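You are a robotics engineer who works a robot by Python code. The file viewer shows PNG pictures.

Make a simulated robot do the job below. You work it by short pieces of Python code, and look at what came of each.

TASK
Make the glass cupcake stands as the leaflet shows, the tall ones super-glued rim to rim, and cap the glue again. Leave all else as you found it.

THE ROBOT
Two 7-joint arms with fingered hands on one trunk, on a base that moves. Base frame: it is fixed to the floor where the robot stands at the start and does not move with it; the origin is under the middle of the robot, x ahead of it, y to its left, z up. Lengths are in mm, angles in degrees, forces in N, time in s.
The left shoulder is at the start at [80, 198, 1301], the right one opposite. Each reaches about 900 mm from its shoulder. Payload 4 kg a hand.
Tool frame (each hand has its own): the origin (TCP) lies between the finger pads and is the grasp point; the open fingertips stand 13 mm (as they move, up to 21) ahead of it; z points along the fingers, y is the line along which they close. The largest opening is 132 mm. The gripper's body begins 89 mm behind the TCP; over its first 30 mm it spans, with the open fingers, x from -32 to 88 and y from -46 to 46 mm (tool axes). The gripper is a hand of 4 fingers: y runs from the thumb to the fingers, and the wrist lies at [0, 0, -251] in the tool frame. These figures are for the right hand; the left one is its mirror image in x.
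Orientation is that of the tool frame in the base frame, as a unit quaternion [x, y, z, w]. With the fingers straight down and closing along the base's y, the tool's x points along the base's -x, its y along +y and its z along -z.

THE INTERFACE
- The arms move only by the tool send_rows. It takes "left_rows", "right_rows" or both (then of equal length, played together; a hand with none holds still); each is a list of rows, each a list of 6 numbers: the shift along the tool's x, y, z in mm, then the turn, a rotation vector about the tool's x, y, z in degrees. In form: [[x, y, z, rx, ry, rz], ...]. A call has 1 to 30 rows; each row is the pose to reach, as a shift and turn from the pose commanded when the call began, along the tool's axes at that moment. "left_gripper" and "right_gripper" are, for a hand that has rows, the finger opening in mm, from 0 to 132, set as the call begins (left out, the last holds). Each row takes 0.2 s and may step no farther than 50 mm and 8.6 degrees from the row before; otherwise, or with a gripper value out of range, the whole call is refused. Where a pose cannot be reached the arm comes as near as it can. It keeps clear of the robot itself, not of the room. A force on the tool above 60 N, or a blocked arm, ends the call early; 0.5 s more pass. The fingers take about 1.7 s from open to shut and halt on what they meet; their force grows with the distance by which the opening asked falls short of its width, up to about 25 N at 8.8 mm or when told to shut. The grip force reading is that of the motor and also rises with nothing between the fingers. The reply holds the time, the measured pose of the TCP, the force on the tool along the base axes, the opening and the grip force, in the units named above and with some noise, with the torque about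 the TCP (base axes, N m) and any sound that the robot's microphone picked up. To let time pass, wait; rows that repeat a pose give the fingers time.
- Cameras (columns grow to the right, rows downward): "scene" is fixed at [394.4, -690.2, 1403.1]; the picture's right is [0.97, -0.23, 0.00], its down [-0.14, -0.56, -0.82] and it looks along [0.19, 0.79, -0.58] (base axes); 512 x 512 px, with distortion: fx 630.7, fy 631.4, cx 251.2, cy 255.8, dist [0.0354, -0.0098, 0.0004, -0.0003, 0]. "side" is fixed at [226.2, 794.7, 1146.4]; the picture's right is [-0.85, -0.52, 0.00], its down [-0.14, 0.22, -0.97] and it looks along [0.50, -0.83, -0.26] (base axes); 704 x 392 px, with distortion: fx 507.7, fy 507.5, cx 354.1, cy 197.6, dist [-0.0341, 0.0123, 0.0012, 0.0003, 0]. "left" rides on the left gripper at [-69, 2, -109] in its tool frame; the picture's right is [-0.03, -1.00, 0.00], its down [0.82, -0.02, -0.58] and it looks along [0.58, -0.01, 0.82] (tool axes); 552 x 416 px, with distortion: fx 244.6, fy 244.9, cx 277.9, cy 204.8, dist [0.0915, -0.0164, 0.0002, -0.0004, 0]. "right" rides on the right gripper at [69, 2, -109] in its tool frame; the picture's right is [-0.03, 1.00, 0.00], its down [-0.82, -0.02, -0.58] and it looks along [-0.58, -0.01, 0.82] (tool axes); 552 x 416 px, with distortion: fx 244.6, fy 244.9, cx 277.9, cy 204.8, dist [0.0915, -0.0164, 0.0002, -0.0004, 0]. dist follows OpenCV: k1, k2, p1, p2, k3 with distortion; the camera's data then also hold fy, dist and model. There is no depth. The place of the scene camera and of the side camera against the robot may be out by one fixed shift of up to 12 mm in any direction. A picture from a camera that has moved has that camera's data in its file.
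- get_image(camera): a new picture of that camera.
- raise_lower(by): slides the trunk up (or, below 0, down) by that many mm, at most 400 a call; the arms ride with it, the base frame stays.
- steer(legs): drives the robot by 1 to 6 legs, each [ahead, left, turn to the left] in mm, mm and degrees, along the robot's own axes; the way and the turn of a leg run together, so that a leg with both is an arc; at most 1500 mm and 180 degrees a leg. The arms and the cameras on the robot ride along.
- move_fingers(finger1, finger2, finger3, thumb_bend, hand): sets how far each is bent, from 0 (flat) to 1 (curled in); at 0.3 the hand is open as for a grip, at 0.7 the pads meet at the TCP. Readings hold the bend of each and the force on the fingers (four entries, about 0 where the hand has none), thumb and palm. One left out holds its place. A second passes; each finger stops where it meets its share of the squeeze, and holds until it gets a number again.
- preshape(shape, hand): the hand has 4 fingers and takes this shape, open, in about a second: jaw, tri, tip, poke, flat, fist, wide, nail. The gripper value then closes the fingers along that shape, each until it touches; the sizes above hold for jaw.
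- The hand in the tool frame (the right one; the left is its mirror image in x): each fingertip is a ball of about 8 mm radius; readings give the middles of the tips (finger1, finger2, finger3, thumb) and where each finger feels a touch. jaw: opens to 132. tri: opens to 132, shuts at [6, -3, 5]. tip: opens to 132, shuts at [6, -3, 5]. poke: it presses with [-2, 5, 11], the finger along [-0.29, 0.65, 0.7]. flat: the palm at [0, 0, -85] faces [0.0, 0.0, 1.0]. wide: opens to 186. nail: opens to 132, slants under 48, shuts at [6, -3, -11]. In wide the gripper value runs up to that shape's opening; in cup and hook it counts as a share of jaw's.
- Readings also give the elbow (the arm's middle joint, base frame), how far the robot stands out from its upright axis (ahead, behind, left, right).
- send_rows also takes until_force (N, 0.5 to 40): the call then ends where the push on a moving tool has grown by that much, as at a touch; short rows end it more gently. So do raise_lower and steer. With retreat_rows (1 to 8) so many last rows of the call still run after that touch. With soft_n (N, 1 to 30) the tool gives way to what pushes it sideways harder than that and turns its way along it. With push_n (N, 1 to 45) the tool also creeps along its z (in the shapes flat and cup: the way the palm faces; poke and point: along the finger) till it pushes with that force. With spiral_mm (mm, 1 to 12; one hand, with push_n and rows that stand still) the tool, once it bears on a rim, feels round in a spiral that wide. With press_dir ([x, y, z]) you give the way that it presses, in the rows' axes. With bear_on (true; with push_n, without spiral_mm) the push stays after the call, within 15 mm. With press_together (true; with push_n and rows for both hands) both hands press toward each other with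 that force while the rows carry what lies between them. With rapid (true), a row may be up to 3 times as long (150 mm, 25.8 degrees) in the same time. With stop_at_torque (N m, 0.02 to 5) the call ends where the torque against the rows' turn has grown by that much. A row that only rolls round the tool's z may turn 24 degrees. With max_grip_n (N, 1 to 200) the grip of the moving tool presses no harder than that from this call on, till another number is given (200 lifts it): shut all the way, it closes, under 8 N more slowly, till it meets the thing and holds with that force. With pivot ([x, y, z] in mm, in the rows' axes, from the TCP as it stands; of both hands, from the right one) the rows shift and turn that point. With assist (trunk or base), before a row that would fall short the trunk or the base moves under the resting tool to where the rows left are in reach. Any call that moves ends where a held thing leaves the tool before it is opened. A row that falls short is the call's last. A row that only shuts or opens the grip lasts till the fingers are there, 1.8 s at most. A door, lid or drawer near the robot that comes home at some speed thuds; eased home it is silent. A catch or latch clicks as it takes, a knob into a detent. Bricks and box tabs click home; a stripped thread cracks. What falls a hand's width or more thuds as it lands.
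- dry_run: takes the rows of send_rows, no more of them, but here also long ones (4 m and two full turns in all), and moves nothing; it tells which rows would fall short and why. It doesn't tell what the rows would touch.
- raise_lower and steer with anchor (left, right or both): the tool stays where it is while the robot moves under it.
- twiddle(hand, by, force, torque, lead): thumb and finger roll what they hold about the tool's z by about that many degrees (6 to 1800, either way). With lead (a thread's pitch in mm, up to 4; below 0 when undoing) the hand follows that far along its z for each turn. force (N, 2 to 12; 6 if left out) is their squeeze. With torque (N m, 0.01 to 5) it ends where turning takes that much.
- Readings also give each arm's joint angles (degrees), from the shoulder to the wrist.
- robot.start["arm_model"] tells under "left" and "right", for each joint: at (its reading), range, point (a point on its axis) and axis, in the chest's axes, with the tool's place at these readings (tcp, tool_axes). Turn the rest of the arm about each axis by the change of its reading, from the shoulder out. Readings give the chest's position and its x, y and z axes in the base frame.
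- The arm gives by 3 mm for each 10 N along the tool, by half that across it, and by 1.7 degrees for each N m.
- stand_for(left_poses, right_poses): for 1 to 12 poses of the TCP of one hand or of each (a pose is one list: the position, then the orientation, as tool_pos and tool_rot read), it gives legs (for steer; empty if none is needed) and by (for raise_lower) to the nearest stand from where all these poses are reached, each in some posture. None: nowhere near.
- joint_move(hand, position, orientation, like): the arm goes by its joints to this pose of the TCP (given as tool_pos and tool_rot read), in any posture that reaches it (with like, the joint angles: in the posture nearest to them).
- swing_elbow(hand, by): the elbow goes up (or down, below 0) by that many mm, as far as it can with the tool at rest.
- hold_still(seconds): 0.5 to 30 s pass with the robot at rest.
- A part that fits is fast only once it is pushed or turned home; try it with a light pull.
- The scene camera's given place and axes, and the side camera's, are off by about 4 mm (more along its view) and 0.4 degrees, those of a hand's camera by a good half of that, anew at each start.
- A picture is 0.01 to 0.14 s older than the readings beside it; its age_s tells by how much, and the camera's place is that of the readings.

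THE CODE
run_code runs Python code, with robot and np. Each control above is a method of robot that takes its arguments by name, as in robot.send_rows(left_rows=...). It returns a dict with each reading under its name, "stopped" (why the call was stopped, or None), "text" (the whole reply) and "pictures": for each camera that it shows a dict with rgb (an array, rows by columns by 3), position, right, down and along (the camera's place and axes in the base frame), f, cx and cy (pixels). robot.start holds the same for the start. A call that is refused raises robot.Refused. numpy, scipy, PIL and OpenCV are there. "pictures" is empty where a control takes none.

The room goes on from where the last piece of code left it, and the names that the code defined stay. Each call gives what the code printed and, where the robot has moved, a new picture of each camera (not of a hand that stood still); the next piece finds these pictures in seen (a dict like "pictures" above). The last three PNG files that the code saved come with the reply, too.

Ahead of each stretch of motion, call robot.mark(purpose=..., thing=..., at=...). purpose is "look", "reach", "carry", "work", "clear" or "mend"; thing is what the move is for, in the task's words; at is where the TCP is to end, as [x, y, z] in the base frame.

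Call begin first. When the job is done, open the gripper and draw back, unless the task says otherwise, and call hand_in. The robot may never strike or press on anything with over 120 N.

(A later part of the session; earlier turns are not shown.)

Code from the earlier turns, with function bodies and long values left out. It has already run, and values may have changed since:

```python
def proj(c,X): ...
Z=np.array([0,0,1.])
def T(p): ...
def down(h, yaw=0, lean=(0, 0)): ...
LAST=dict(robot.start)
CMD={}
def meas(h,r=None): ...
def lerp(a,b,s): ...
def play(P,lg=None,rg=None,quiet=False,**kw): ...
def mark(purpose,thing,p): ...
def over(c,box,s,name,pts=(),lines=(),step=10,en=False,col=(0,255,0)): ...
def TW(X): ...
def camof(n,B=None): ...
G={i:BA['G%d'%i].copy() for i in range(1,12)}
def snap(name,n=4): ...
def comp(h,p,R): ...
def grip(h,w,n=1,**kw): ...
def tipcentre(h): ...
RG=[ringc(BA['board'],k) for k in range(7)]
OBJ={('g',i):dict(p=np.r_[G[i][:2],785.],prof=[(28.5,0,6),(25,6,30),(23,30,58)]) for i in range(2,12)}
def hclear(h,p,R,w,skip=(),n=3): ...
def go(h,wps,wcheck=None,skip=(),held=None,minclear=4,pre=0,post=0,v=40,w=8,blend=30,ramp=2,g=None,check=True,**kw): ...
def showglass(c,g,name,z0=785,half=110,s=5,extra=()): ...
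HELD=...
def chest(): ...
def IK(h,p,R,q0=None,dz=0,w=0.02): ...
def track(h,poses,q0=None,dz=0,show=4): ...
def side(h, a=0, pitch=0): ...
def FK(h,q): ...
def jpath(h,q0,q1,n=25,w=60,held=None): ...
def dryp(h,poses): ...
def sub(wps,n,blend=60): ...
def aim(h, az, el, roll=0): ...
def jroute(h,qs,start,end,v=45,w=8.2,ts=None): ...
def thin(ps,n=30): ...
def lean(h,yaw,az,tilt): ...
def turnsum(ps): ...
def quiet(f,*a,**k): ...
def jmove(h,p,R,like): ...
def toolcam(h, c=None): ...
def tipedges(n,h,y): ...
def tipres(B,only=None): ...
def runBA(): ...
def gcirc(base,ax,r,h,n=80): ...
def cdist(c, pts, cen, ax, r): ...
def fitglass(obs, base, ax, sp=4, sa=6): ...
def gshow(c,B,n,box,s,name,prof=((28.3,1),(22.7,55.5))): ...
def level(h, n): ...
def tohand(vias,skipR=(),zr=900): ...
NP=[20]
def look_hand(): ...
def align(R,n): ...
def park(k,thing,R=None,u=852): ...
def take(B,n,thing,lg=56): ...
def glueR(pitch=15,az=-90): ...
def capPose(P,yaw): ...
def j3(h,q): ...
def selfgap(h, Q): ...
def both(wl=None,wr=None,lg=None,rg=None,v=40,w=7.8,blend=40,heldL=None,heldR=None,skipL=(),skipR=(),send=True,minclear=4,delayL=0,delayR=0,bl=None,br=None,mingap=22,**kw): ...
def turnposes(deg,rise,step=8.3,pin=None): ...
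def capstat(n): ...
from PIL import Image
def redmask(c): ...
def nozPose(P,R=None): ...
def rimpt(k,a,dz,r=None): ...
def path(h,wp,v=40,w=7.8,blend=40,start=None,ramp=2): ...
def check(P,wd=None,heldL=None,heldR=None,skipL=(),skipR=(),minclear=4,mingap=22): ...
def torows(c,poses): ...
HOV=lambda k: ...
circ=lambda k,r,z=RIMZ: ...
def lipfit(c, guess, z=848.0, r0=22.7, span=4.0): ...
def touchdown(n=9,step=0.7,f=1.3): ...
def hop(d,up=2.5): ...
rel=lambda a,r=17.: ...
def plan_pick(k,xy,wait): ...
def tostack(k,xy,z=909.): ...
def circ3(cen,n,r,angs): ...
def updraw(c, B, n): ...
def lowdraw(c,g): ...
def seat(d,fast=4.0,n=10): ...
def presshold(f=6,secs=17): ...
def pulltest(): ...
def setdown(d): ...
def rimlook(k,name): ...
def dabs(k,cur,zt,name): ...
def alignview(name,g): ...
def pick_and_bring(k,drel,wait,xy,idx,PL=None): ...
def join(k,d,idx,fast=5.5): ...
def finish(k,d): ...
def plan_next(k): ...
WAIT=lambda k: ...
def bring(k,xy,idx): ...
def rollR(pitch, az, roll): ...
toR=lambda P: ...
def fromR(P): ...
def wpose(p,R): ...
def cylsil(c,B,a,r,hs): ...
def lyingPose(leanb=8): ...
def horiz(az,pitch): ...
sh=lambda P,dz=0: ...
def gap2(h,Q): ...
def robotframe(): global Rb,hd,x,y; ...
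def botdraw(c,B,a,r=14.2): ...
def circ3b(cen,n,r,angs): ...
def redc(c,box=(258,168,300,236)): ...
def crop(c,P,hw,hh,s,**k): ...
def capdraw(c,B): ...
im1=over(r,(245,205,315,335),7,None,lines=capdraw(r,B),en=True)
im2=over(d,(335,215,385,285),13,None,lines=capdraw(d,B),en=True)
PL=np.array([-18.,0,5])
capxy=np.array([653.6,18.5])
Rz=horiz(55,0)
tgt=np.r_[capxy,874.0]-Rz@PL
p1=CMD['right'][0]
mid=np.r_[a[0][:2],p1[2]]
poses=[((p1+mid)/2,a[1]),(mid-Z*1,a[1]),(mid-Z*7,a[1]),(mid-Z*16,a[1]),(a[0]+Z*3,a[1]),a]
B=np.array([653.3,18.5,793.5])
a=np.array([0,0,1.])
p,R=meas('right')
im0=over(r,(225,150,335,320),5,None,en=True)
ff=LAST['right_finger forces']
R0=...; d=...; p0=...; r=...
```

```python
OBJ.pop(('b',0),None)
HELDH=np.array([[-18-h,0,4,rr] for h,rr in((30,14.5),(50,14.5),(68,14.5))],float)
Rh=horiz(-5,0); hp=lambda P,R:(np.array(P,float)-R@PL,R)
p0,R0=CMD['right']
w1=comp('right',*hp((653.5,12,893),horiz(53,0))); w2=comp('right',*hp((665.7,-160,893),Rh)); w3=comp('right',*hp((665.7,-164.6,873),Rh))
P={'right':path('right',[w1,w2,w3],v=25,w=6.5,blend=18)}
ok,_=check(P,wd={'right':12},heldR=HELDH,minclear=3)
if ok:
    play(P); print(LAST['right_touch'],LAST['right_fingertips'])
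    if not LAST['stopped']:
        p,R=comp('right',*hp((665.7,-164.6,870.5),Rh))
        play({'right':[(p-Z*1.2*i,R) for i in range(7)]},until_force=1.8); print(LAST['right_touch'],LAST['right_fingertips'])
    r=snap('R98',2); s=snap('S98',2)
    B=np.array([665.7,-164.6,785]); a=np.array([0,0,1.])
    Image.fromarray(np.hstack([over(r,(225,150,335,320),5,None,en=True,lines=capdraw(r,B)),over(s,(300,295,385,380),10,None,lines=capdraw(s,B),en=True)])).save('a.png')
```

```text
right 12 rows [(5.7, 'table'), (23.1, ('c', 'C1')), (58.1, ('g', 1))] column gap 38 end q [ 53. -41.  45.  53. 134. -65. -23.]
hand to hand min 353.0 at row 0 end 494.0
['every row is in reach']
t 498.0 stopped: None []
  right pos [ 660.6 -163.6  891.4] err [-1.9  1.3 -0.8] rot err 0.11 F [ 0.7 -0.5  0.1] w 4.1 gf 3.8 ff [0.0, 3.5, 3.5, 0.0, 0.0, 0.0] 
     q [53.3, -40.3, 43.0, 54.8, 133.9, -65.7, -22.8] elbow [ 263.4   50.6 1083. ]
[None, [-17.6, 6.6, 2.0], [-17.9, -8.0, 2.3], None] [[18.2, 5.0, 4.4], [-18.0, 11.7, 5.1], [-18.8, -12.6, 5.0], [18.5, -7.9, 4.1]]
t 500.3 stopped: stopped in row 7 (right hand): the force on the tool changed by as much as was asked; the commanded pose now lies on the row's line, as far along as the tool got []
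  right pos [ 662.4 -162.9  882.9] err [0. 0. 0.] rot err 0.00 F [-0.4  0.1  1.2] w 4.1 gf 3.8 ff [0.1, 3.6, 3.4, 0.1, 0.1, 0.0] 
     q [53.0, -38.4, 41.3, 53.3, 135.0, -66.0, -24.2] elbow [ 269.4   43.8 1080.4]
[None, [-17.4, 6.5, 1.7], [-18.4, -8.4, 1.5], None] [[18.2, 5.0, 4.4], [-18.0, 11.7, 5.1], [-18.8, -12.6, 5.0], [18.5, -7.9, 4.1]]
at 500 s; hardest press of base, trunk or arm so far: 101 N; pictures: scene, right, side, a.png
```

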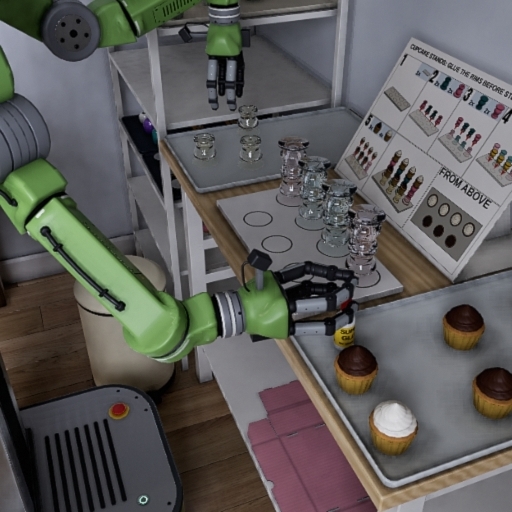

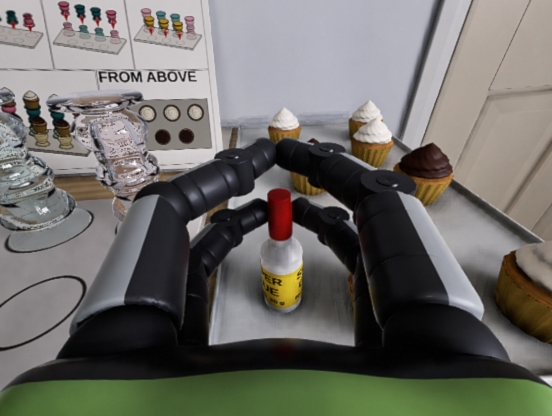

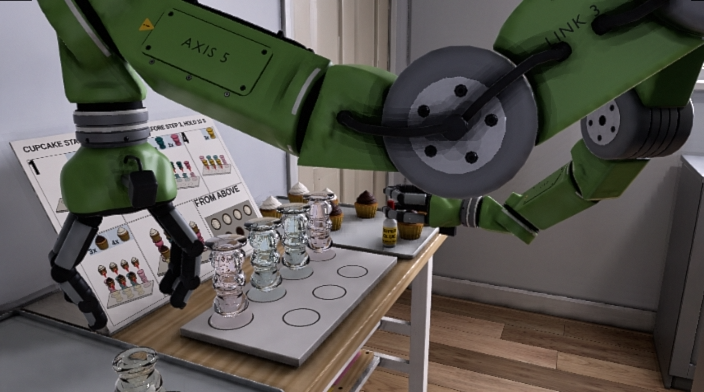

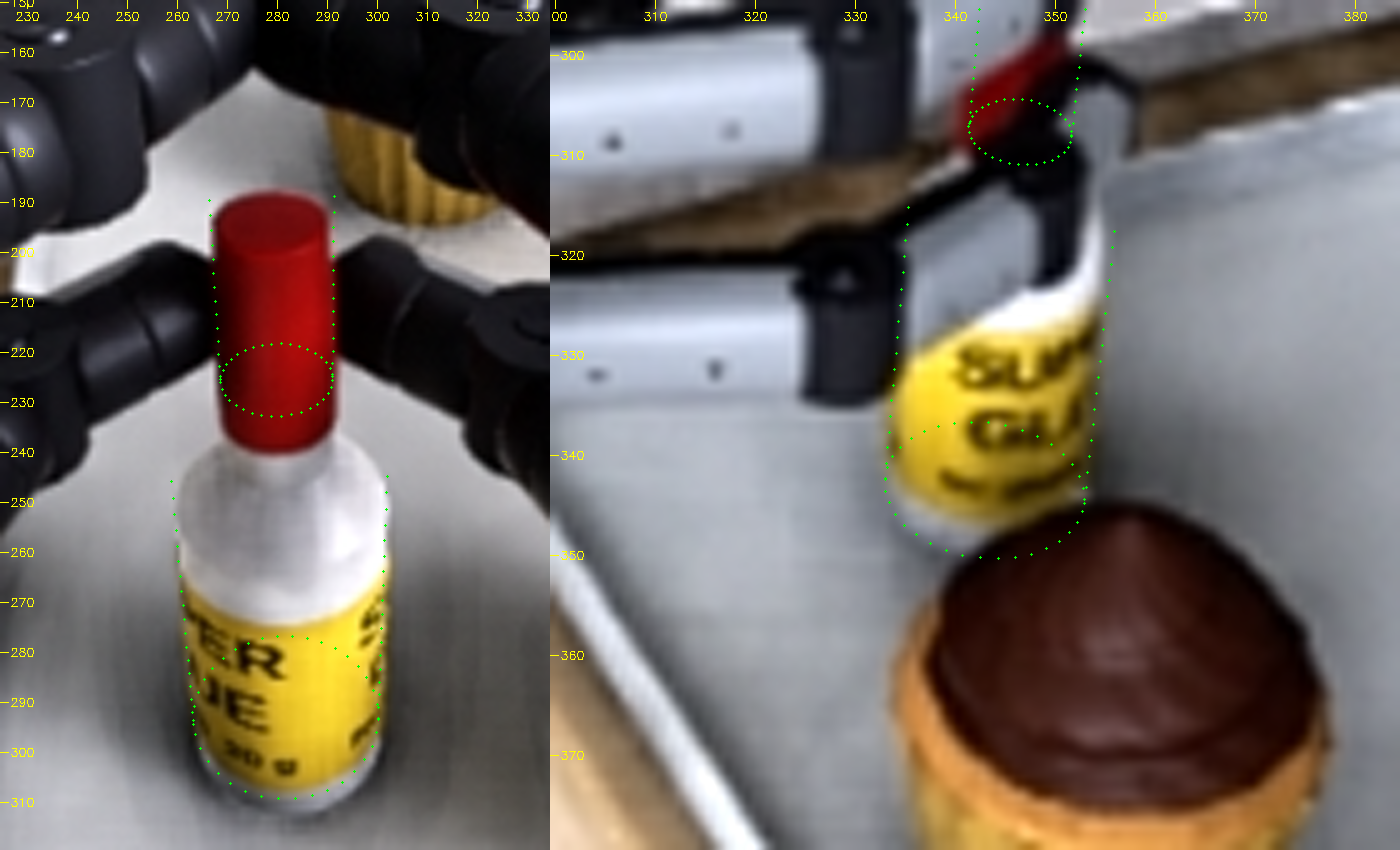

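```python
OBJ[('b',0)]=dict(p=np.array([665.,-164.,784.]),prof=[(14.5,0,52),(10,52,58),(7,58,96)])
UH=680; ZH=1000
p0,R0=CMD['right']
wr=[(p0+Z*45,R0),((672,-110,965),lerp((p0,R0),(p0,side('right')),0.25)[1]),((UH,93,ZH),side('right'))]
P={'right':path('right',wr,blend=35)}
Q=track('right',P['right'],show=8); print(selfgap('right',Q),gap2('right',Q))
check(P,wd={'right':34},skipR=[('b',0)])
for i in (2,4,5):
    for yaw in (-30,0,30):
        R=down('left',yaw); q,e,an=IK('left',np.r_[G[i][:2],835.5],R); print(i,yaw,np.round(q),round(e,1),round(an,1),selfgap('left',[q]),hclear('left',np.r_[G[i][:2],835.5],R,56,skip=[('g',i)]))
q,e,an=IK('left',(UH,225,ZH),side('left')); print(q,e,an,selfgap('left',[q]))
```

```text
right max err [0. 0.] max step [3.1 3.9 3.2 3.9 3.2 8.3 2.9]
     [ 52.7 -41.   43.5  55.7 133.5 -64.7 -22.6]
     [ 53.7 -42.7  45.4  59.4 134.1 -73.  -20.6]
     [ 52.6 -31.6  39.2  53.9 143.  -96.5 -25. ]
     [  49.6  -23.9   35.1   49.7  147.9 -110.2  -28.1]
     [  42.9  -14.    31.1   45.4  152.1 -127.   -32.4]
     [  37.7   -9.2   30.4   44.6  152.6 -135.3  -35. ]
     [  29.1   -4.7   32.    46.4  149.6 -143.6  -38.8]
     [  22.7   -2.8   34.1   49.2  145.4 -146.9  -41. ]
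[ 42.1  37.6  41.3  46.3  50.9  55.3  59.8  64.6  69.4  74.3  79.   83.4  87.5  91.   94.1  96.8  99.1 100.6 101.3] [ 9.1  4.6  8.3 13.3 17.9 23.2 29.3 36.3 43.8 51.5 58.8 65.6 71.6 76.7 81.  84.6 87.6 89.4 90.3]
right 19 rows [(20.7, ('c', 'C1')), (40.6, ('g', 7)), (46.5, ('g', 1))] column gap 38 end q [  23.   -3.   34.   49.  145. -147.  -41.]
hand to hand min 270.0 at row 18 end 270.0
['every row is in reach']
2 -30 [  11.  -17.   40.   76.   42. -122.  -89.] 0.0 0.0 [59.6] [(28.4, 'table'), (57.5, ('g', 4)), (99.9, ('g', 5))]
2 0 [  11.  -19.   43.   73.   41. -121.  -60.] 0.0 0.0 [55.6] [(36.0, 'table'), (38.1, ('g', 4)), (102.2, 'rack')]
2 30 [  11.  -20.   47.   71.   41. -120.  -31.] 0.0 0.0 [51.6] [(21.9, ('g', 4)), (28.4, 'table'), (102.2, 'rack')]
4 -30 [   3.    1.   35.   59.   39. -117.  -84.] 0.0 0.0 [112.9] [(36.0, 'table'), (57.5, ('g', 2)), (87.1, ('g', 5))]
4 0 [   3.    0.   37.   57.   39. -116.  -54.] 0.0 0.0 [110.1] [(36.0, 'table'), (38.1, ('g', 2)), (86.3, ('g', 5))]
4 30 [   3.   -1.   40.   55.   38. -115.  -25.] 0.0 0.0 [107.3] [(21.9, ('g', 2)), (36.0, 'table'), (93.2, ('g', 5))]
5 -30 [  20.   27.   19.   41.   33. -106. -107.] 0.0 0.0 [180.2] [(3.7, 'rack'), (36.0, 'table'), (87.1, ('g', 4))]
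5 0 [  20.   26.   20.   40.   33. -105.  -77.] 0.0 0.0 [179.2] [(3.7, 'rack'), (36.0, 'table'), (86.3, ('g', 4))]
5 30 [  20.   26.   22.   39.   33. -105.  -47.] 0.0 0.0 [178.2] [(3.7, 'rack'), (36.0, 'table'), (93.2, ('g', 4))]
[  12.5  -10.3   43.1   46.7  133.6 -128.4  -54.8] 0.004202228020302309 0.0016527298022548248 [79.7]
at 500 s; hardest press of base, trunk or arm so far: 101 N; pictures: scene, side
```

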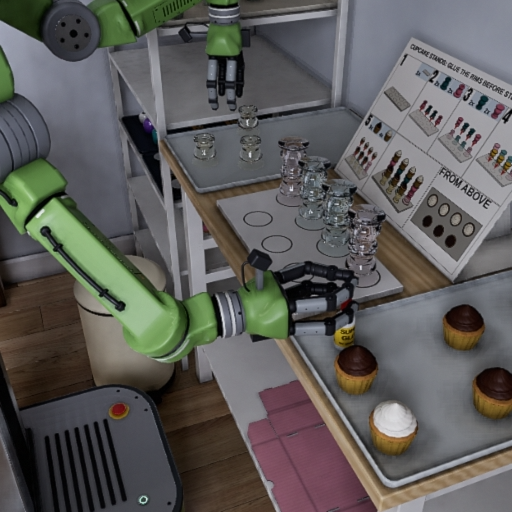

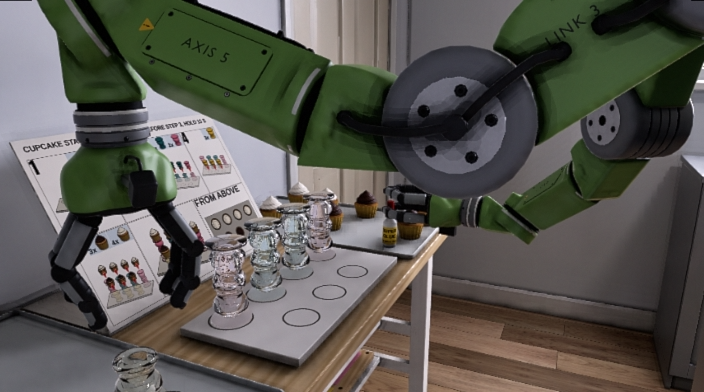

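```python
print([j['range'] for j in robot.start['arm_model']['right']['joints']] if 'joints' in robot.start['arm_model']['right'] else robot.start['arm_model']['right'])
print(gap2('right',[LAST['right_joint angles']]))
pc=p0+R0@PL
wr=[hp(pc+Z*42,horiz(15,0)),((675,-105,968),lerp((p0,horiz(15,0)),(p0,side('right')),0.3)[1]),((UH,93,ZH),side('right'))]
P={'right':path('right',wr,blend=25)}
Q=track('right',P['right'],show=6); print(selfgap('right',Q),gap2('right',Q))
check(P,wd={'right':34})
for u in (620,650,680,720):
    q,e,an=IK('right',(u,138,ZH),side('right'),Q[-1]); print(u,q,e,gap2('right',[q]))
    q,e,an=IK('left',(u,225,ZH),side('left')); print(u,q,e,gap2('left',[q]))
for k in (4,5,6):
    for z in (960,840):
        q,e,an=IK('right',np.r_[RG[k],z],down('right',0),Q[-1]); print(k,z,q,e,selfgap('right',[q]),gap2('right',[q]))
```

```text
{'at': [16.86, -21.62, 66.3, 73.37, 105.83, 163.87, -1.03], 'range': [[-107.0, 107.0], [-66.0, 124.0], [-26.0, 95.0], [2.0, 147.0], [-164.0, 164.0], [-164.0, 164.0], [-172.0, 172.0]], 'point': [[78.6, -197.1, 100.3], [78.7, -197.1, 0.3], [19.6, -179.3, -155.9], [157.3, -221.0, -249.8], [255.9, -250.9, -235.6], [431.1, -303.9, -137.8], [431.1, -303.9, -207.8]], 'axis': [[0.001, -0.0003, -1.0], [-0.29, -0.957, 0.0], [-0.29, -0.957, 0.0], [-0.29, -0.957, 0.0], [0.8441, -0.2558, 0.4713], [0.8664, -0.0158, -0.4991], [0.0013, -0.0003, -1.0]], 'slides': [False, False, False, False, False, False, False], 'tcp': [431.4, -304.0, -389.2], 'tool_axes': [[-1.0, 0.0001, -0.0013], [0.0001, 1.0, -0.0003], [0.0013, -0.0003, -1.0]]}
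[13.]
right max err [0. 0.] max step [ 3.7  3.7  2.1  1.9  4.5 11.2  9.5]
     [ 55.  -38.1  42.5  53.1 131.9 -69.7 -19.8]
     [ 62.6 -30.5  46.2  49.1 126.7 -97.9   0.7]
     [  54.7  -18.2   38.9   43.3  142.6 -120.1  -11. ]
     [  46.   -10.6   34.4   40.3  150.2 -134.   -20.3]
     [  33.    -5.    33.7   42.   151.4 -145.   -32.2]
     [  22.7   -3.4   35.8   47.6  145.2 -146.9  -41.5]
[49.4 56.2 64.6 69.6 71.6 73.5 75.9 78.5 81.3 84.2 87.3 90.2 92.8 94.9 96.6 97.9 98.9 99.5 99.8] [16.4 23.2 31.6 36.8 39.6 43.  47.4 52.4 57.8 63.3 68.7 73.6 77.8 81.2 83.9 85.8 87.3 88.2 88.6]
right 19 rows [(8.9, ('b', 0)), (16.2, ('c', 'C1')), (40.6, ('g', 7))] column gap 49 end q [  23.   -3.   36.   48.  145. -147.  -42.]
hand to hand min 270.0 at row 18 end 270.0
['every row is in reach']
620 [  19.5  -19.9   40.2   62.2  141.8 -140.5  -43.6] 0.0033059571244614416 [42.9]
620 [  14.8  -24.9   49.5   55.4  135.9 -132.3  -51.7] 0.00661351777159681 [32.7]
650 [  18.   -13.5   38.3   57.3  139.6 -137.5  -46.2] 0.0028016716651974977 [60.5]
650 [  13.6  -17.8   46.6   51.2  134.7 -130.2  -53.1] 0.005092670255944514 [50.7]
680 [  16.6   -6.6   35.7   52.1  137.8 -134.9  -48.8] 0.002663229163394759 [79.8]
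680 [  12.5  -10.3   43.1   46.7  133.6 -128.4  -54.8] 0.004202228020302309 [70.6]
720 [  15.1    3.7   30.8   44.7  135.6 -132.1  -52.8] 0.003983939010093656 [108.8]
720 [  11.3    0.7   36.9   40.3  132.3 -126.4  -57.6] 0.004946691256929477 [100.6]
Traceback (most recent call last):
  File "code173", line 13, in <module>
    q,e,an=IK('right',np.r_[RG[k],z],down('right',0),Q[-1]); print(k,z,q,e,selfgap('right',[q]),gap2('right',[q]))
           ~~^^^^^^^^^^^^^^^^^^^^^^^^^^^^^^^^^^^^^^^^^^^^^^
  File "code31", line 12, in IK
    return ik(h,A.T@(np.array(p,float)-c),A.T@R,np.array(q0 if q0 is not None else LAST[h+'_joint angles'],float),w)
                     ~~~~~~~~~~~~~~~~~^~
ValueError: operands could not be broadcast together with shapes (4,) (3,)
at 500 s; hardest press of base, trunk or arm so far: 101 N; pictures: scene, side
```

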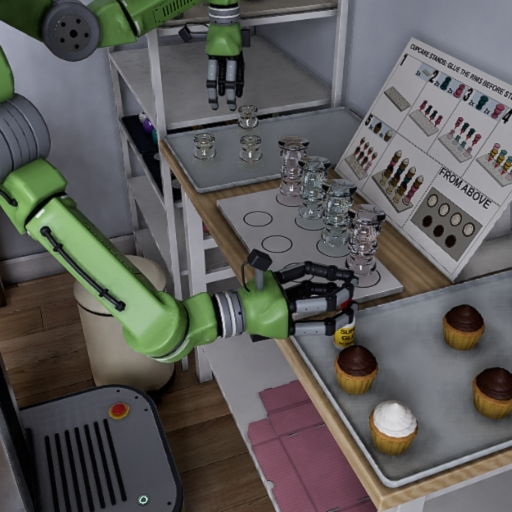

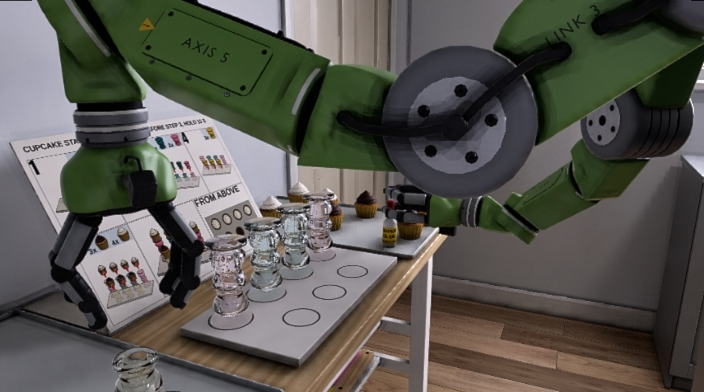

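```python
print(RG[4])
mark('clear','glue',(UH,93,ZH))
grip('right',34)
p0,R0=CMD['right']; pc=p0+R0@PL
wr=[hp(pc+Z*42,horiz(15,0)),((675,-105,968),lerp((p0,horiz(15,0)),(p0,side('right')),0.3)[1]),((UH,93,ZH),side('right'))]
Pr=path('right',wr,blend=25)
Rl=down('left',-30)
Pl=path('left',[comp('left',(656,461,900),Rl),comp('left',(G[2][0],G[2][1],875),Rl)],v=18,blend=20)
n1=7
P={'right':Pr,'left':[CMD['left']]*(len(Pr)-len(Pl))+Pl}
ok,_=check(P,wd={'right':34,'left':56})
assert ok
play({'right':P['right'][:n1]},quiet=True)
mark('reach','yellow glass',(G[2][0],G[2][1],835.5))
play({h:P[h][n1:] for h in P},lg=56,rg=72)
l=snap('L99'); s=snap('S99',2)
B=np.array([665.7,-164.6,785]); a=np.array([0,0,1.])
showglass(l,G[2],'a.png',half=70,s=6)
Image.fromarray(over(s,(305,270,390,365),9,None,lines=capdraw(s,B),en=True)).save('b.png')
```

```text
[670.3 186.1 793.2]
t 501.2 stopped: None []
  right pos [ 661.1 -164.6  882.1] err [-1.3 -1.6 -0.8] rot err 0.16 F [ 0.3  0.7 -0.8] w 34.3 gf 0.1 ff [0.0, 0.0, 0.0, 0.0, 0.2, 0.0] 
     q [53.3, -38.2, 41.2, 53.2, 134.9, -66.3, -24.1] elbow [ 268.2   42.4 1082.1]
   tips [[17.9, 24.5, 4.6], [-17.5, 24.3, 4.4], [-17.8, -24.7, 5.4], [19.6, -23.9, 4.9]]
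right 19 rows [(8.9, ('b', 0)), (16.2, ('c', 'C1')), (40.6, ('g', 7))] column gap 49 end q [  23.   -3.   36.   48.  145. -147.  -42.]
left 19 rows [(24.1, ('g', 2)), (64.0, ('g', 4)), (66.8, 'table')] column gap 53 end q [  11.  -19.   45.   79.   49. -132.  -83.]
hand to hand min 298.0 at row 18 end 298.0
['every row is in reach']
t 506.0 stopped: None []
  right pos [677.8  91.3 999.5] err [-2.2 -1.7 -0.5] rot err 0.34 F [-0.8 -0.2 -0.2] w 71.4 gf 0.1 ff [0.1, 0.1, 0.0, 0.0, 0.0, 0.0] 
     q [23.1, -3.3, 34.2, 49.7, 145.8, -147.4, -40.2] elbow [ 405.9  -42.9 1084.2]
  left pos [653.7 463.7 874.8] err [ 1.5  0.7 -1.1] rot err 0.20 F [ 0.1  0.6 -0.2] w 55.0 gf 0.1 ff [0.1, 0.0, 0.1, 0.1, 0.1, 0.0] 
     q [11.6, -18.9, 44.8, 78.6, 48.2, -131.8, -83.7] elbow [ 356.5  402.8 1087.6]
Traceback (most recent call last):
  File "code25", line 14, in showglass
    return over(c,box,s,name,lines=rings(c,g,[(28,z0+1),(22.7,z0+55.5)],90)+list(extra),en=True)
                                   ~~~~~^^^^^^^^^^^^^^^^^^^^^^^^^^^^^^^^^^^
  File "code17", line 15, in rings
    def rings(c,cen,prof,n=60): return [proj(c,TW(circ([cen[0],cen[1],z],r,n))) for r,z in prof]
                                                  ~~~~^^^^^^^^^^^^^^^^^^^^^^^
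  File "code95", line 6, in <lambda>
    circ=lambda k,r,z=RIMZ:TW([rimpt(k,a,z-RIMZ,r) for a in range(0,360,6)])
                               ~~~~~^^^^^^^^^^^^^^
  File "code93", line 7, in rimpt
    r=RR if r is None else r; return np.array([GC[k][0]+r*np.cos(np.radians(a)),GC[k][1]+r*np.sin(np.radians(a)),RIMZ+dz])
                                               ~~^^^
TypeError: unhashable type: 'list'
at 506 s; hardest press of base, trunk or arm so far: 101 N; pictures: scene, right, left, side
```

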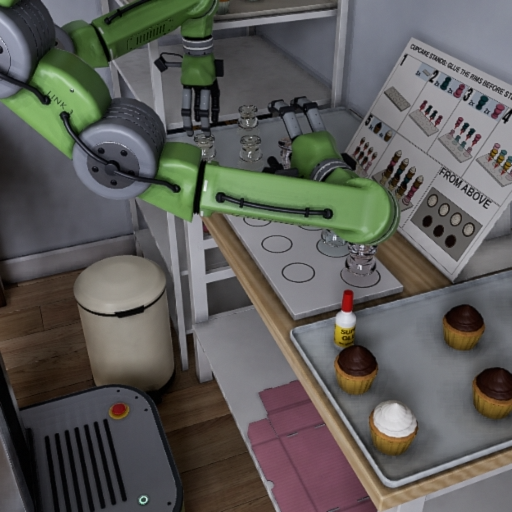

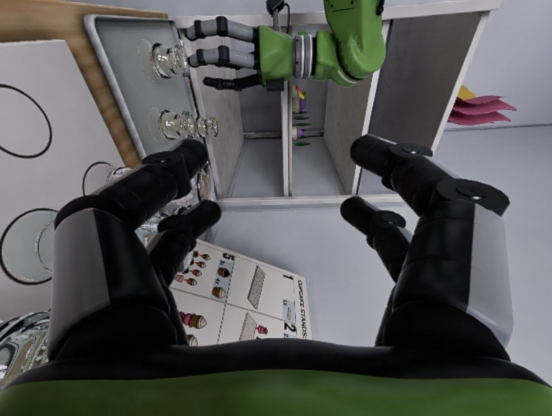

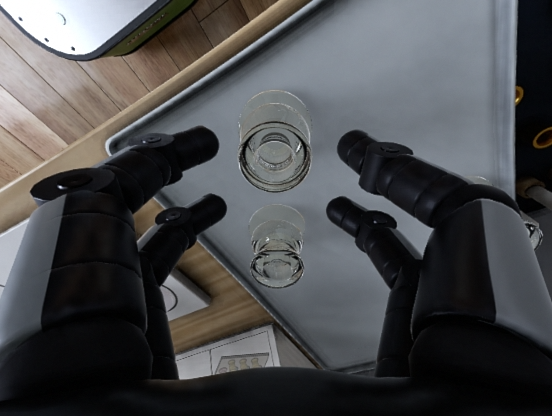

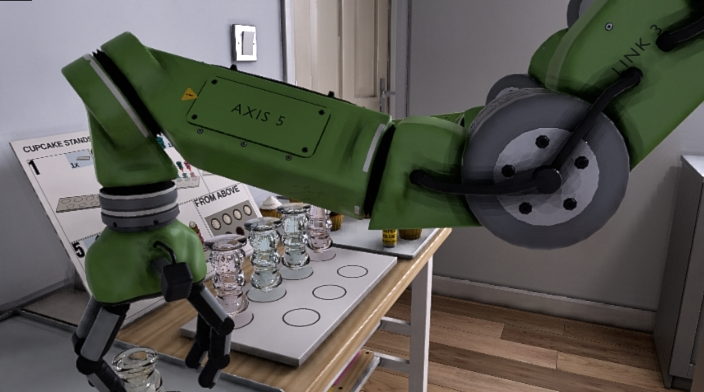

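```python
def rings(c,cen,prof,n=60): return [proj(c,TW(circ3(np.array([cen[0],cen[1],z]),np.array([0,0,1.]),r,np.linspace(0,360,n,endpoint=False)))) for r,z in prof]
l=camof('L99')
i1=showglass(l,G[2],None,half=70,s=6); i2=showglass(l,G[4],None,half=70,s=6)
Image.fromarray(np.hstack([i1,i2])).save('a.png')
```

```text
at 506 s; hardest press of base, trunk or arm so far: 101 N; pictures: a.png
```

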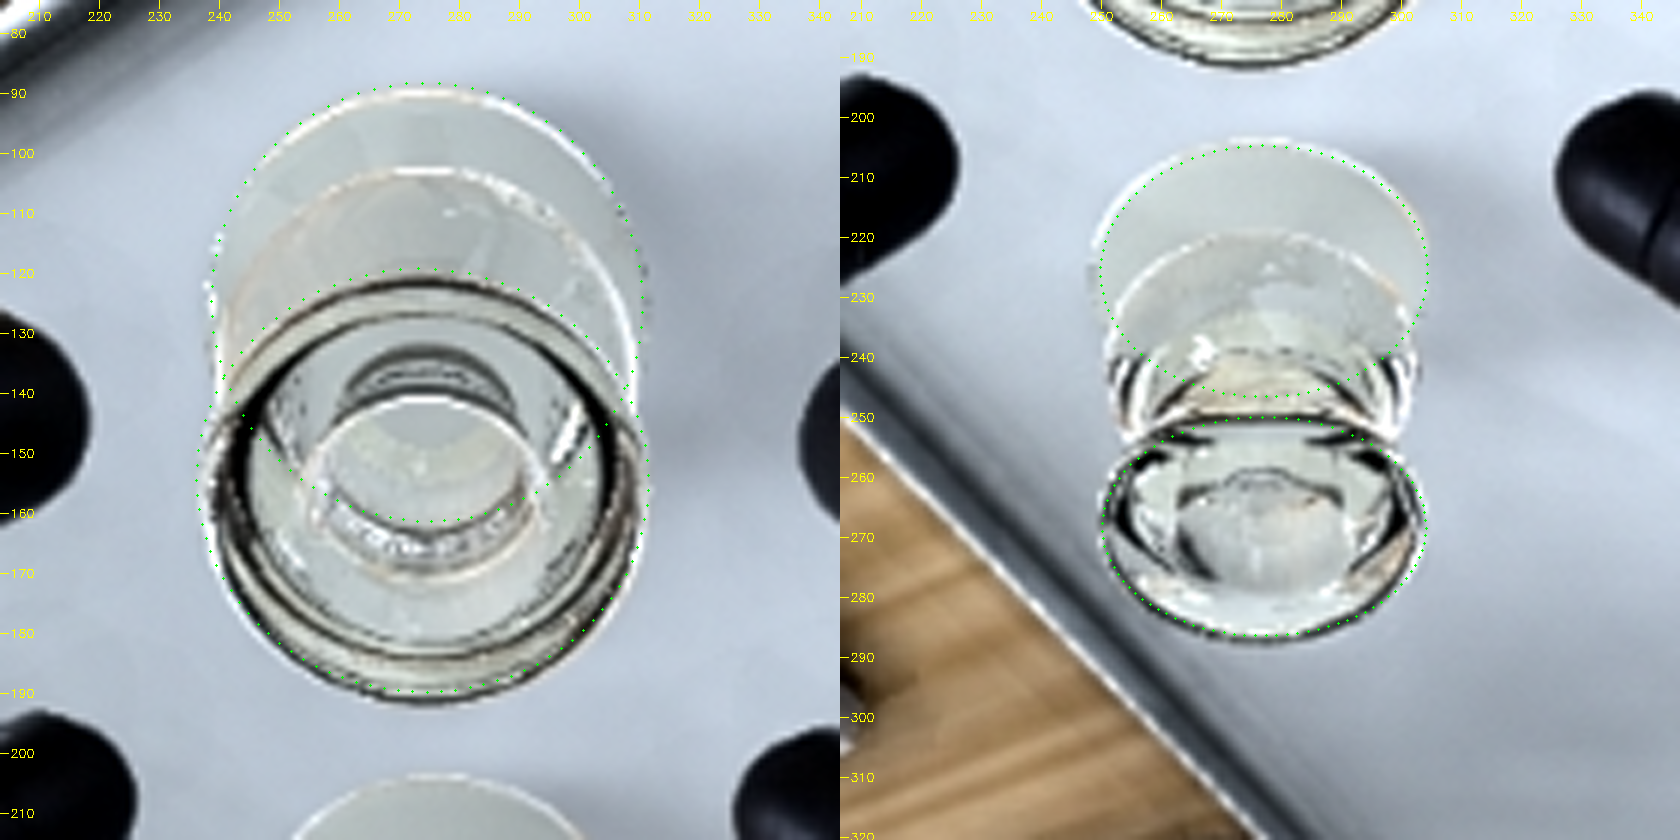

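```python
def pickleft(i,R,xy=None,z=835.5):
    xy=G[i][:2] if xy is None else np.array(xy,float)
    go('left',[comp('left',np.r_[xy,z],R)],v=15,skip=[('g',i)],quiet=True,until_force=6)
    assert not LAST['stopped'],LAST['stopped']
    grip('left',8,max_grip_n=14); print(tipcentre('left'),LAST['left_touch'])
    ff=LAST['left_finger forces']; assert min(ff[0],ff[1],ff[2],ff[4])>0.6 and 26<tipcentre('left')[2]<31
    del OBJ[('g',i)]
def tohand2(vias,wr_pre=(),skipR=(),send=True,rg=None):
    a=comp('left',(UH,225,ZH),side('left')); b=comp('right',(UH,138,ZH),side('right'))
    wl=list(vias)+[(a[0]+[0,40,0],a[1]),a]
    wr=list(wr_pre)+([(b[0]-[0,45,0],b[1])] if len(wr_pre) else [])+[b]
    Pl=path('left',wl,blend=45); Pr=path('right',wr,blend=45,v=(40 if len(wr_pre) else 15))
    n=max(len(Pl),len(Pr))
    if not len(wr_pre): Pr=[CMD['right']]*(n-len(Pr))+Pr
    P={'left':Pl,'right':Pr}
    ok,dm=check(P,wd={'right':72},heldL=HELD,skipL=['table'],skipR=skipR,minclear=8)
    print('gap2',[gap2(h,quiet(track,h,P[h])).min().round() for h in P])
    if not send: return P
    assert ok and dm>3
    play(P,rg=rg); return look_hand()
NP[0]=100
pickleft(2,Rl,xy=(653.4,462.4))
mark('carry','yellow glass',(UH,225,ZH))
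p0,R0=CMD['left']
cr,cl,B,n=tohand2([(p0+Z*75,R0)])
```

```text
5 rows; clearance [(29.0, 'table'), (57.5, ('g', 4)), (102.0, ('g', 5))] | every row is in reach
t 509.6 stopped: None []
  left pos [653.9 462.  833.9] err [ 2.   0.3 -2.7] rot err 0.28 F [ 0.1 -0.  -0.6] w 22.4 gf 10.3 ff [7.7, 6.4, 7.0, 0.0, 5.4, 0.1] 
     q [11.1, -16.3, 38.2, 76.7, 42.1, -122.1, -89.2] elbow [ 352.6  405.2 1076.5]
   tips [[-17.5, 17.3, 3.6], [17.1, 16.6, 3.4], [17.8, -17.7, 4.5], [-18.9, -16.2, 4.0]]
[-0.2 -0.6 24.6] [[-14.7, 15.1, 8.6], [14.3, 15.1, 5.7], [13.8, -15.3, 10.1], [-15.4, -14.1, 0.7]]
Traceback (most recent call last):
  File "code176", line 22, in <module>
    pickleft(2,Rl,xy=(653.4,462.4))
    ~~~~~~~~^^^^^^^^^^^^^^^^^^^^^^^
  File "code176", line 6, in pickleft
    ff=LAST['left_finger forces']; assert min(ff[0],ff[1],ff[2],ff[4])>0.6 and 26<tipcentre('left')[2]<31
                                          ^^^^^^^^^^^^^^^^^^^^^^^^^^^^^^^^^^^^^^^^^^^^^^^^^^^^^^^^^^^^^^^
AssertionError
at 510 s; hardest press of base, trunk or arm so far: 101 N; pictures: scene, left, side
```

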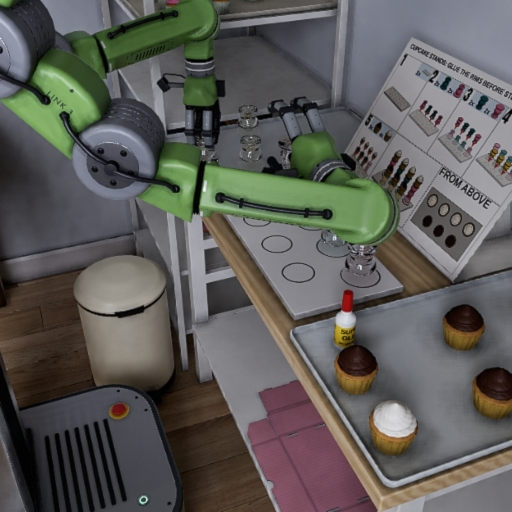

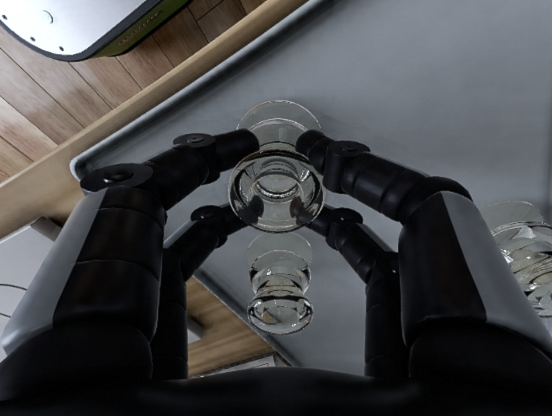

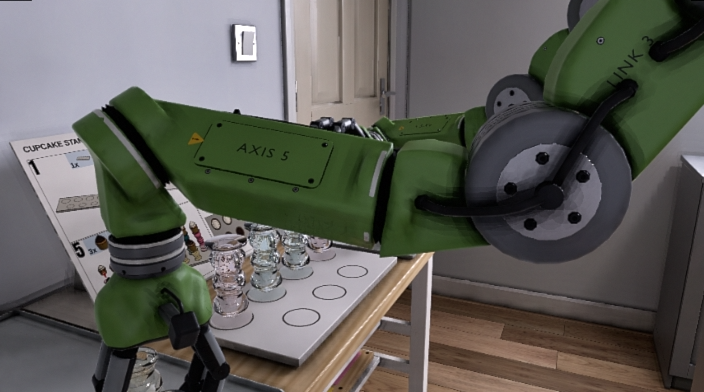

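```python
def pickleft(i,R,xy=None,z=835.5):
    xy=G[i][:2] if xy is None else np.array(xy,float)
    go('left',[comp('left',np.r_[xy,z],R)],v=15,skip=[('g',i)],quiet=True,until_force=6)
    assert not LAST['stopped'],LAST['stopped']
    grip('left',8,max_grip_n=14); print(tipcentre('left'),LAST['left_touch'])
    ff=LAST['left_finger forces']; assert min(ff[0],ff[1],ff[2],ff[4])>0.6 and 22.5<tipcentre('left')[2]<28
    del OBJ[('g',i)]
del OBJ[('g',2)]
mark('carry','yellow glass',(UH,225,ZH))
p0,R0=CMD['left']
cr,cl,B,n=tohand2([(p0+Z*75,R0)])
```

```text
left 17 rows [(26.4, 'rack'), (46.2, ('g', 4)), (52.0, ('g', 8))] column gap 46 end q [  13.  -16.   63.   25.  132. -128.  -62.]
right 17 rows [(34.7, ('g', 7)), (37.6, ('g', 6)), (50.2, ('g', 1))] column gap 94 end q [  16.   -5.   33.   54.  138. -135.  -49.]
hand to hand min 27.0 at row 16 end 27.0
['every row is in reach']
gap2 [np.float64(39.0), np.float64(83.0)]
t 513.5 stopped: None []
  left pos [ 680.1  225.4 1000.3] err [ 2.1  0.6 -2.4] rot err 0.13 F [ 1.1  0.2 -1.2] w 22.4 gf 13.8 ff [13.4, 12.1, 13.6, 0.0, 10.5, 0.0] 
     q [12.6, -14.8, 60.4, 27.2, 131.5, -127.7, -62.0] elbow [ 403.2  415.5 1126.7]
  right pos [680.  138.6 999.7] err [-2.1 -1.3 -1. ] rot err 0.46 F [-0.3 -0.9  0.1] w 71.4 gf 0.0 ff [0.0, 0.1, 0.0, 0.0, 0.0, 0.1] 
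     q [16.4, -5.6, 33.8, 53.2, 137.9, -135.3, -48.6] elbow [ 393.9  -28.4 1085.1]
[ 0.2 -0.4 24.4] [[-18.0, 16.2, 3.9], [17.9, 16.0, 4.0], [17.8, -17.7, 4.5], [-19.1, -14.8, 2.9]]
[ 680.4  175.4 1000. ]
at 514 s; hardest press of base, trunk or arm so far: 101 N; pictures: scene, right, left, side, a.png
```

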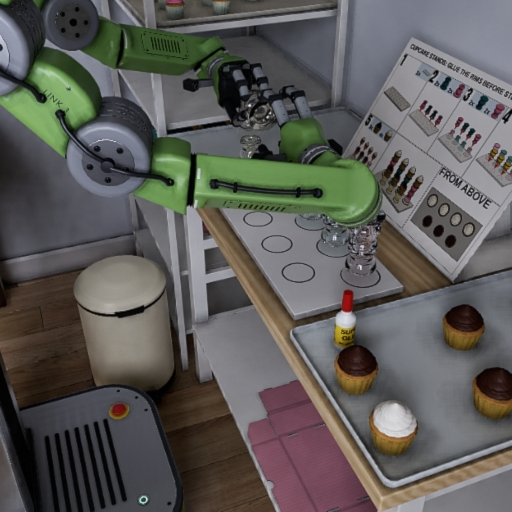

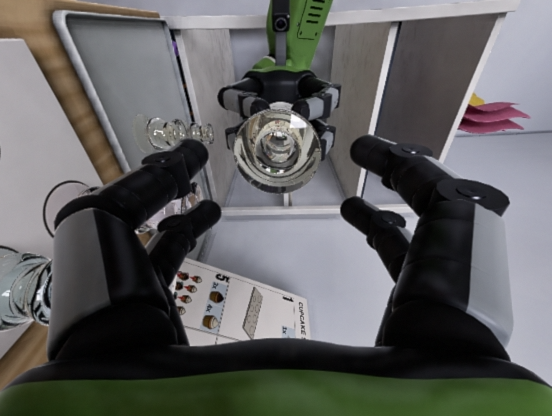

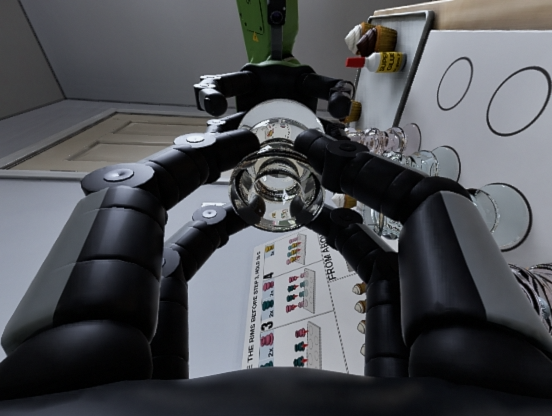

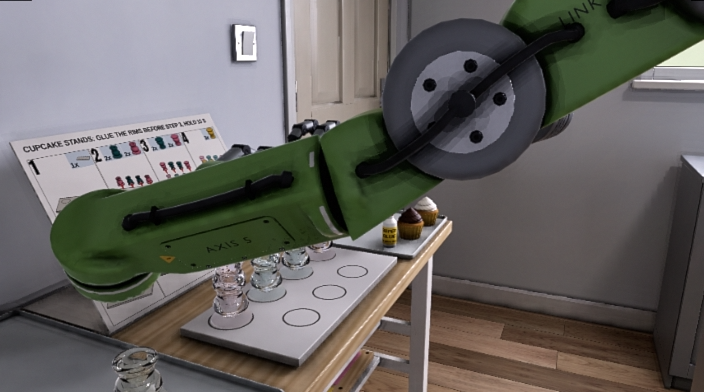

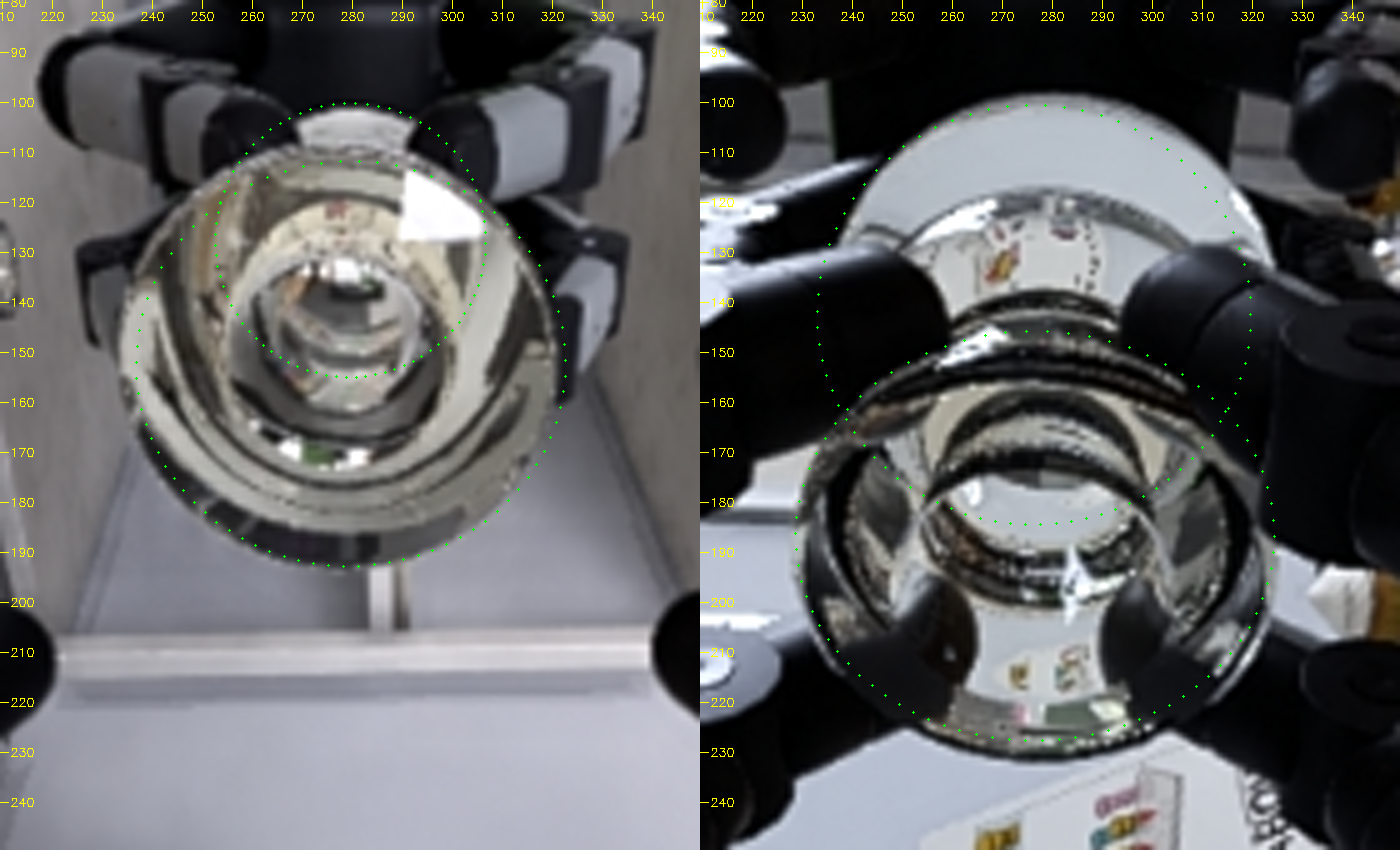

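```python
obs=[(cr,28.3,1,[(233.4,150),(321.2,150),(278,108.2),(278,193)]),(cl,28.3,1,[(281,98.3),(237.8,129),(323.8,131)]),(cl,22.7,55.5,[(228.8,190),(324.3,190),(277,230.5)])]
B,n=fitglass(obs,B,n); print(B,n)
take(B,n,'yellow glass')
r=snap('R102',2)
p,R=meas('right'); tc=tipcentre('right')
Bn=p+R@np.r_[tc[:2]*0.5,-8]; 
Image.fromarray(gshow(r,Bn,R[:,2],(200,90,360,270),5,None)).save('a.png')
```

```text
fit shift [ 1.9  0.5 -0.5 -2.3 -4.7] rms 1.00
[678.7 176.  997.7] [0.1 1.  0. ]
5 rows; clearance [(33.9, ('g', 6)), (38.2, ('g', 1)), (47.0, ('g', 7))] | every row is in reach
t 517.3 stopped: None []
  right pos [679.6 186.2 997.7] err [-1.8  0.9 -1.4] rot err 0.25 F [-0.5  2.4  0.3] w 32.4 gf 13.5 ff [9.8, 8.7, 8.3, 0.1, 10.5, 0.0] 
     q [10.1, -11.0, 32.7, 58.5, 131.6, -117.9, -59.9] elbow [ 368.1  -14.6 1074. ]
   tips [[17.8, 22.2, 4.3], [-18.5, 21.9, 4.7], [-17.2, -19.3, 4.4], [19.3, -23.1, 3.8]]
[[14.8, 21.5, 3.3], [-16.6, 24.1, -4.1], [-16.0, -21.5, -4.0], [16.5, -23.8, -4.6]] [ 1.6  0.3 28.3]
t 518.5 stopped: None []
  left pos [ 680.5  225.1 1000.3] err [ 2.5  0.4 -2.4] rot err 0.27 F [0.1 0.1 0. ] w 56.4 gf 0.0 ff [0.1, 0.1, 0.1, 0.1, 0.1, 0.0] 
     q [12.6, -14.7, 60.3, 27.2, 131.6, -127.8, -62.0] elbow [ 402.8  412.1 1127.1]
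   tips [[-17.7, 36.6, 5.1], [17.1, 36.1, 3.9], [18.5, -37.5, 5.0], [-18.5, -35.7, 5.2]]
t 518.5 stopped: None []
  right pos [680.2 185.1 997.2] err [-1.2 -0.1 -1.9] rot err 0.19 F [-0.4 -0.   0. ] w 32.3 gf 13.6 ff [12.7, 11.3, 13.3, 0.1, 13.7, 0.1] 
     q [10.3, -11.1, 32.7, 58.6, 131.5, -117.9, -59.8] elbow [ 366.7  -15.1 1074.7]
[[17.8, 22.2, 4.3], [-18.0, 20.6, 4.3], [-17.2, -19.3, 4.4], [19.3, -23.1, 3.8]] [[15.3, 22.0, 4.0], [-15.8, 23.6, -2.9], [-16.2, -18.7, 3.5], [16.2, -22.1, -3.9]] [ 2.1 -0.1 28. ]
at 519 s; hardest press of base, trunk or arm so far: 101 N; pictures: scene, right, left, side, a.png
```

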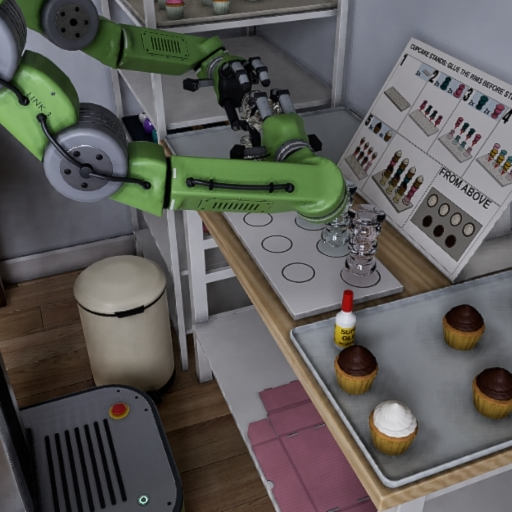

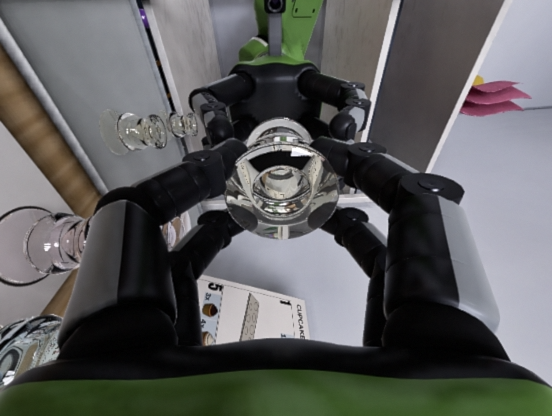

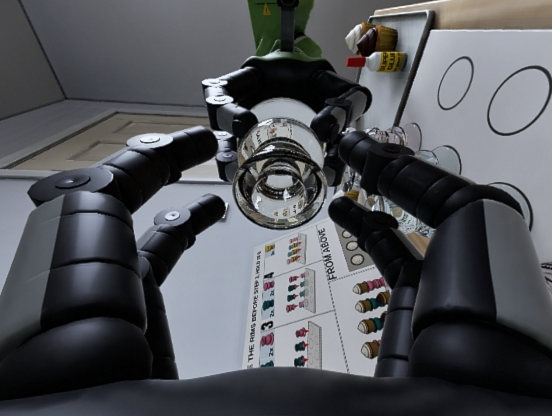

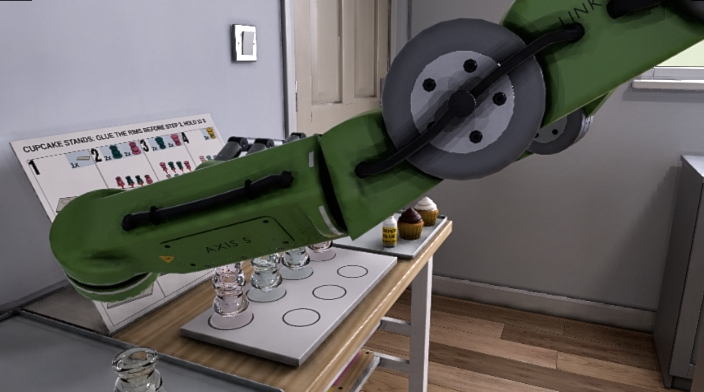

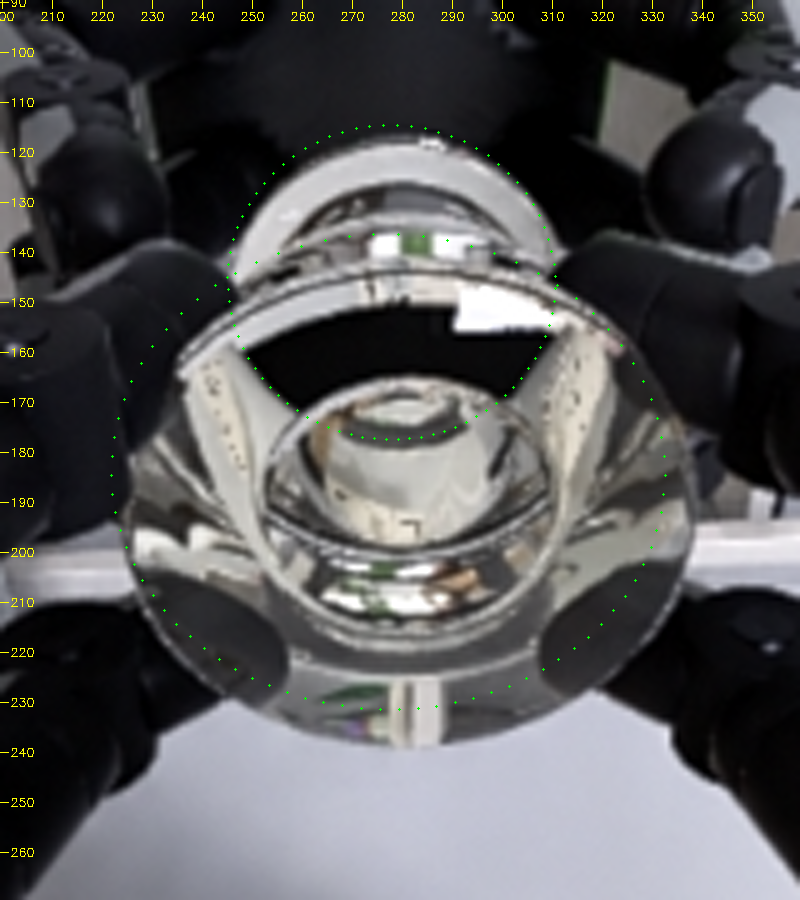

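```python
l=snap('L102',2); r=camof('R102')
obs=[(r,28.3,1,[(224.7,195),(338.5,192),(281,239),(240,226.5),(322,225)]),(r,22.7,55.5,[(279.5,118),(250,134),(307,133)])]
B2,n2=fitglass(obs,Bn,R[:,2]); print(R.T@(B2-p),R.T@n2)
Image.fromarray(np.hstack([gshow(r,B2,n2,(200,90,360,270),5,None),gshow(l,B2,n2,(200,80,360,260),5,None)])).save('a.png')
```

```text
fit shift [ 0.4 -5.6  0.7  1.7  1.8] rms 0.55
[ -1.1   2.3 -13.5] [ 0. -0.  1.]
at 519 s; hardest press of base, trunk or arm so far: 101 N; pictures: a.png
```

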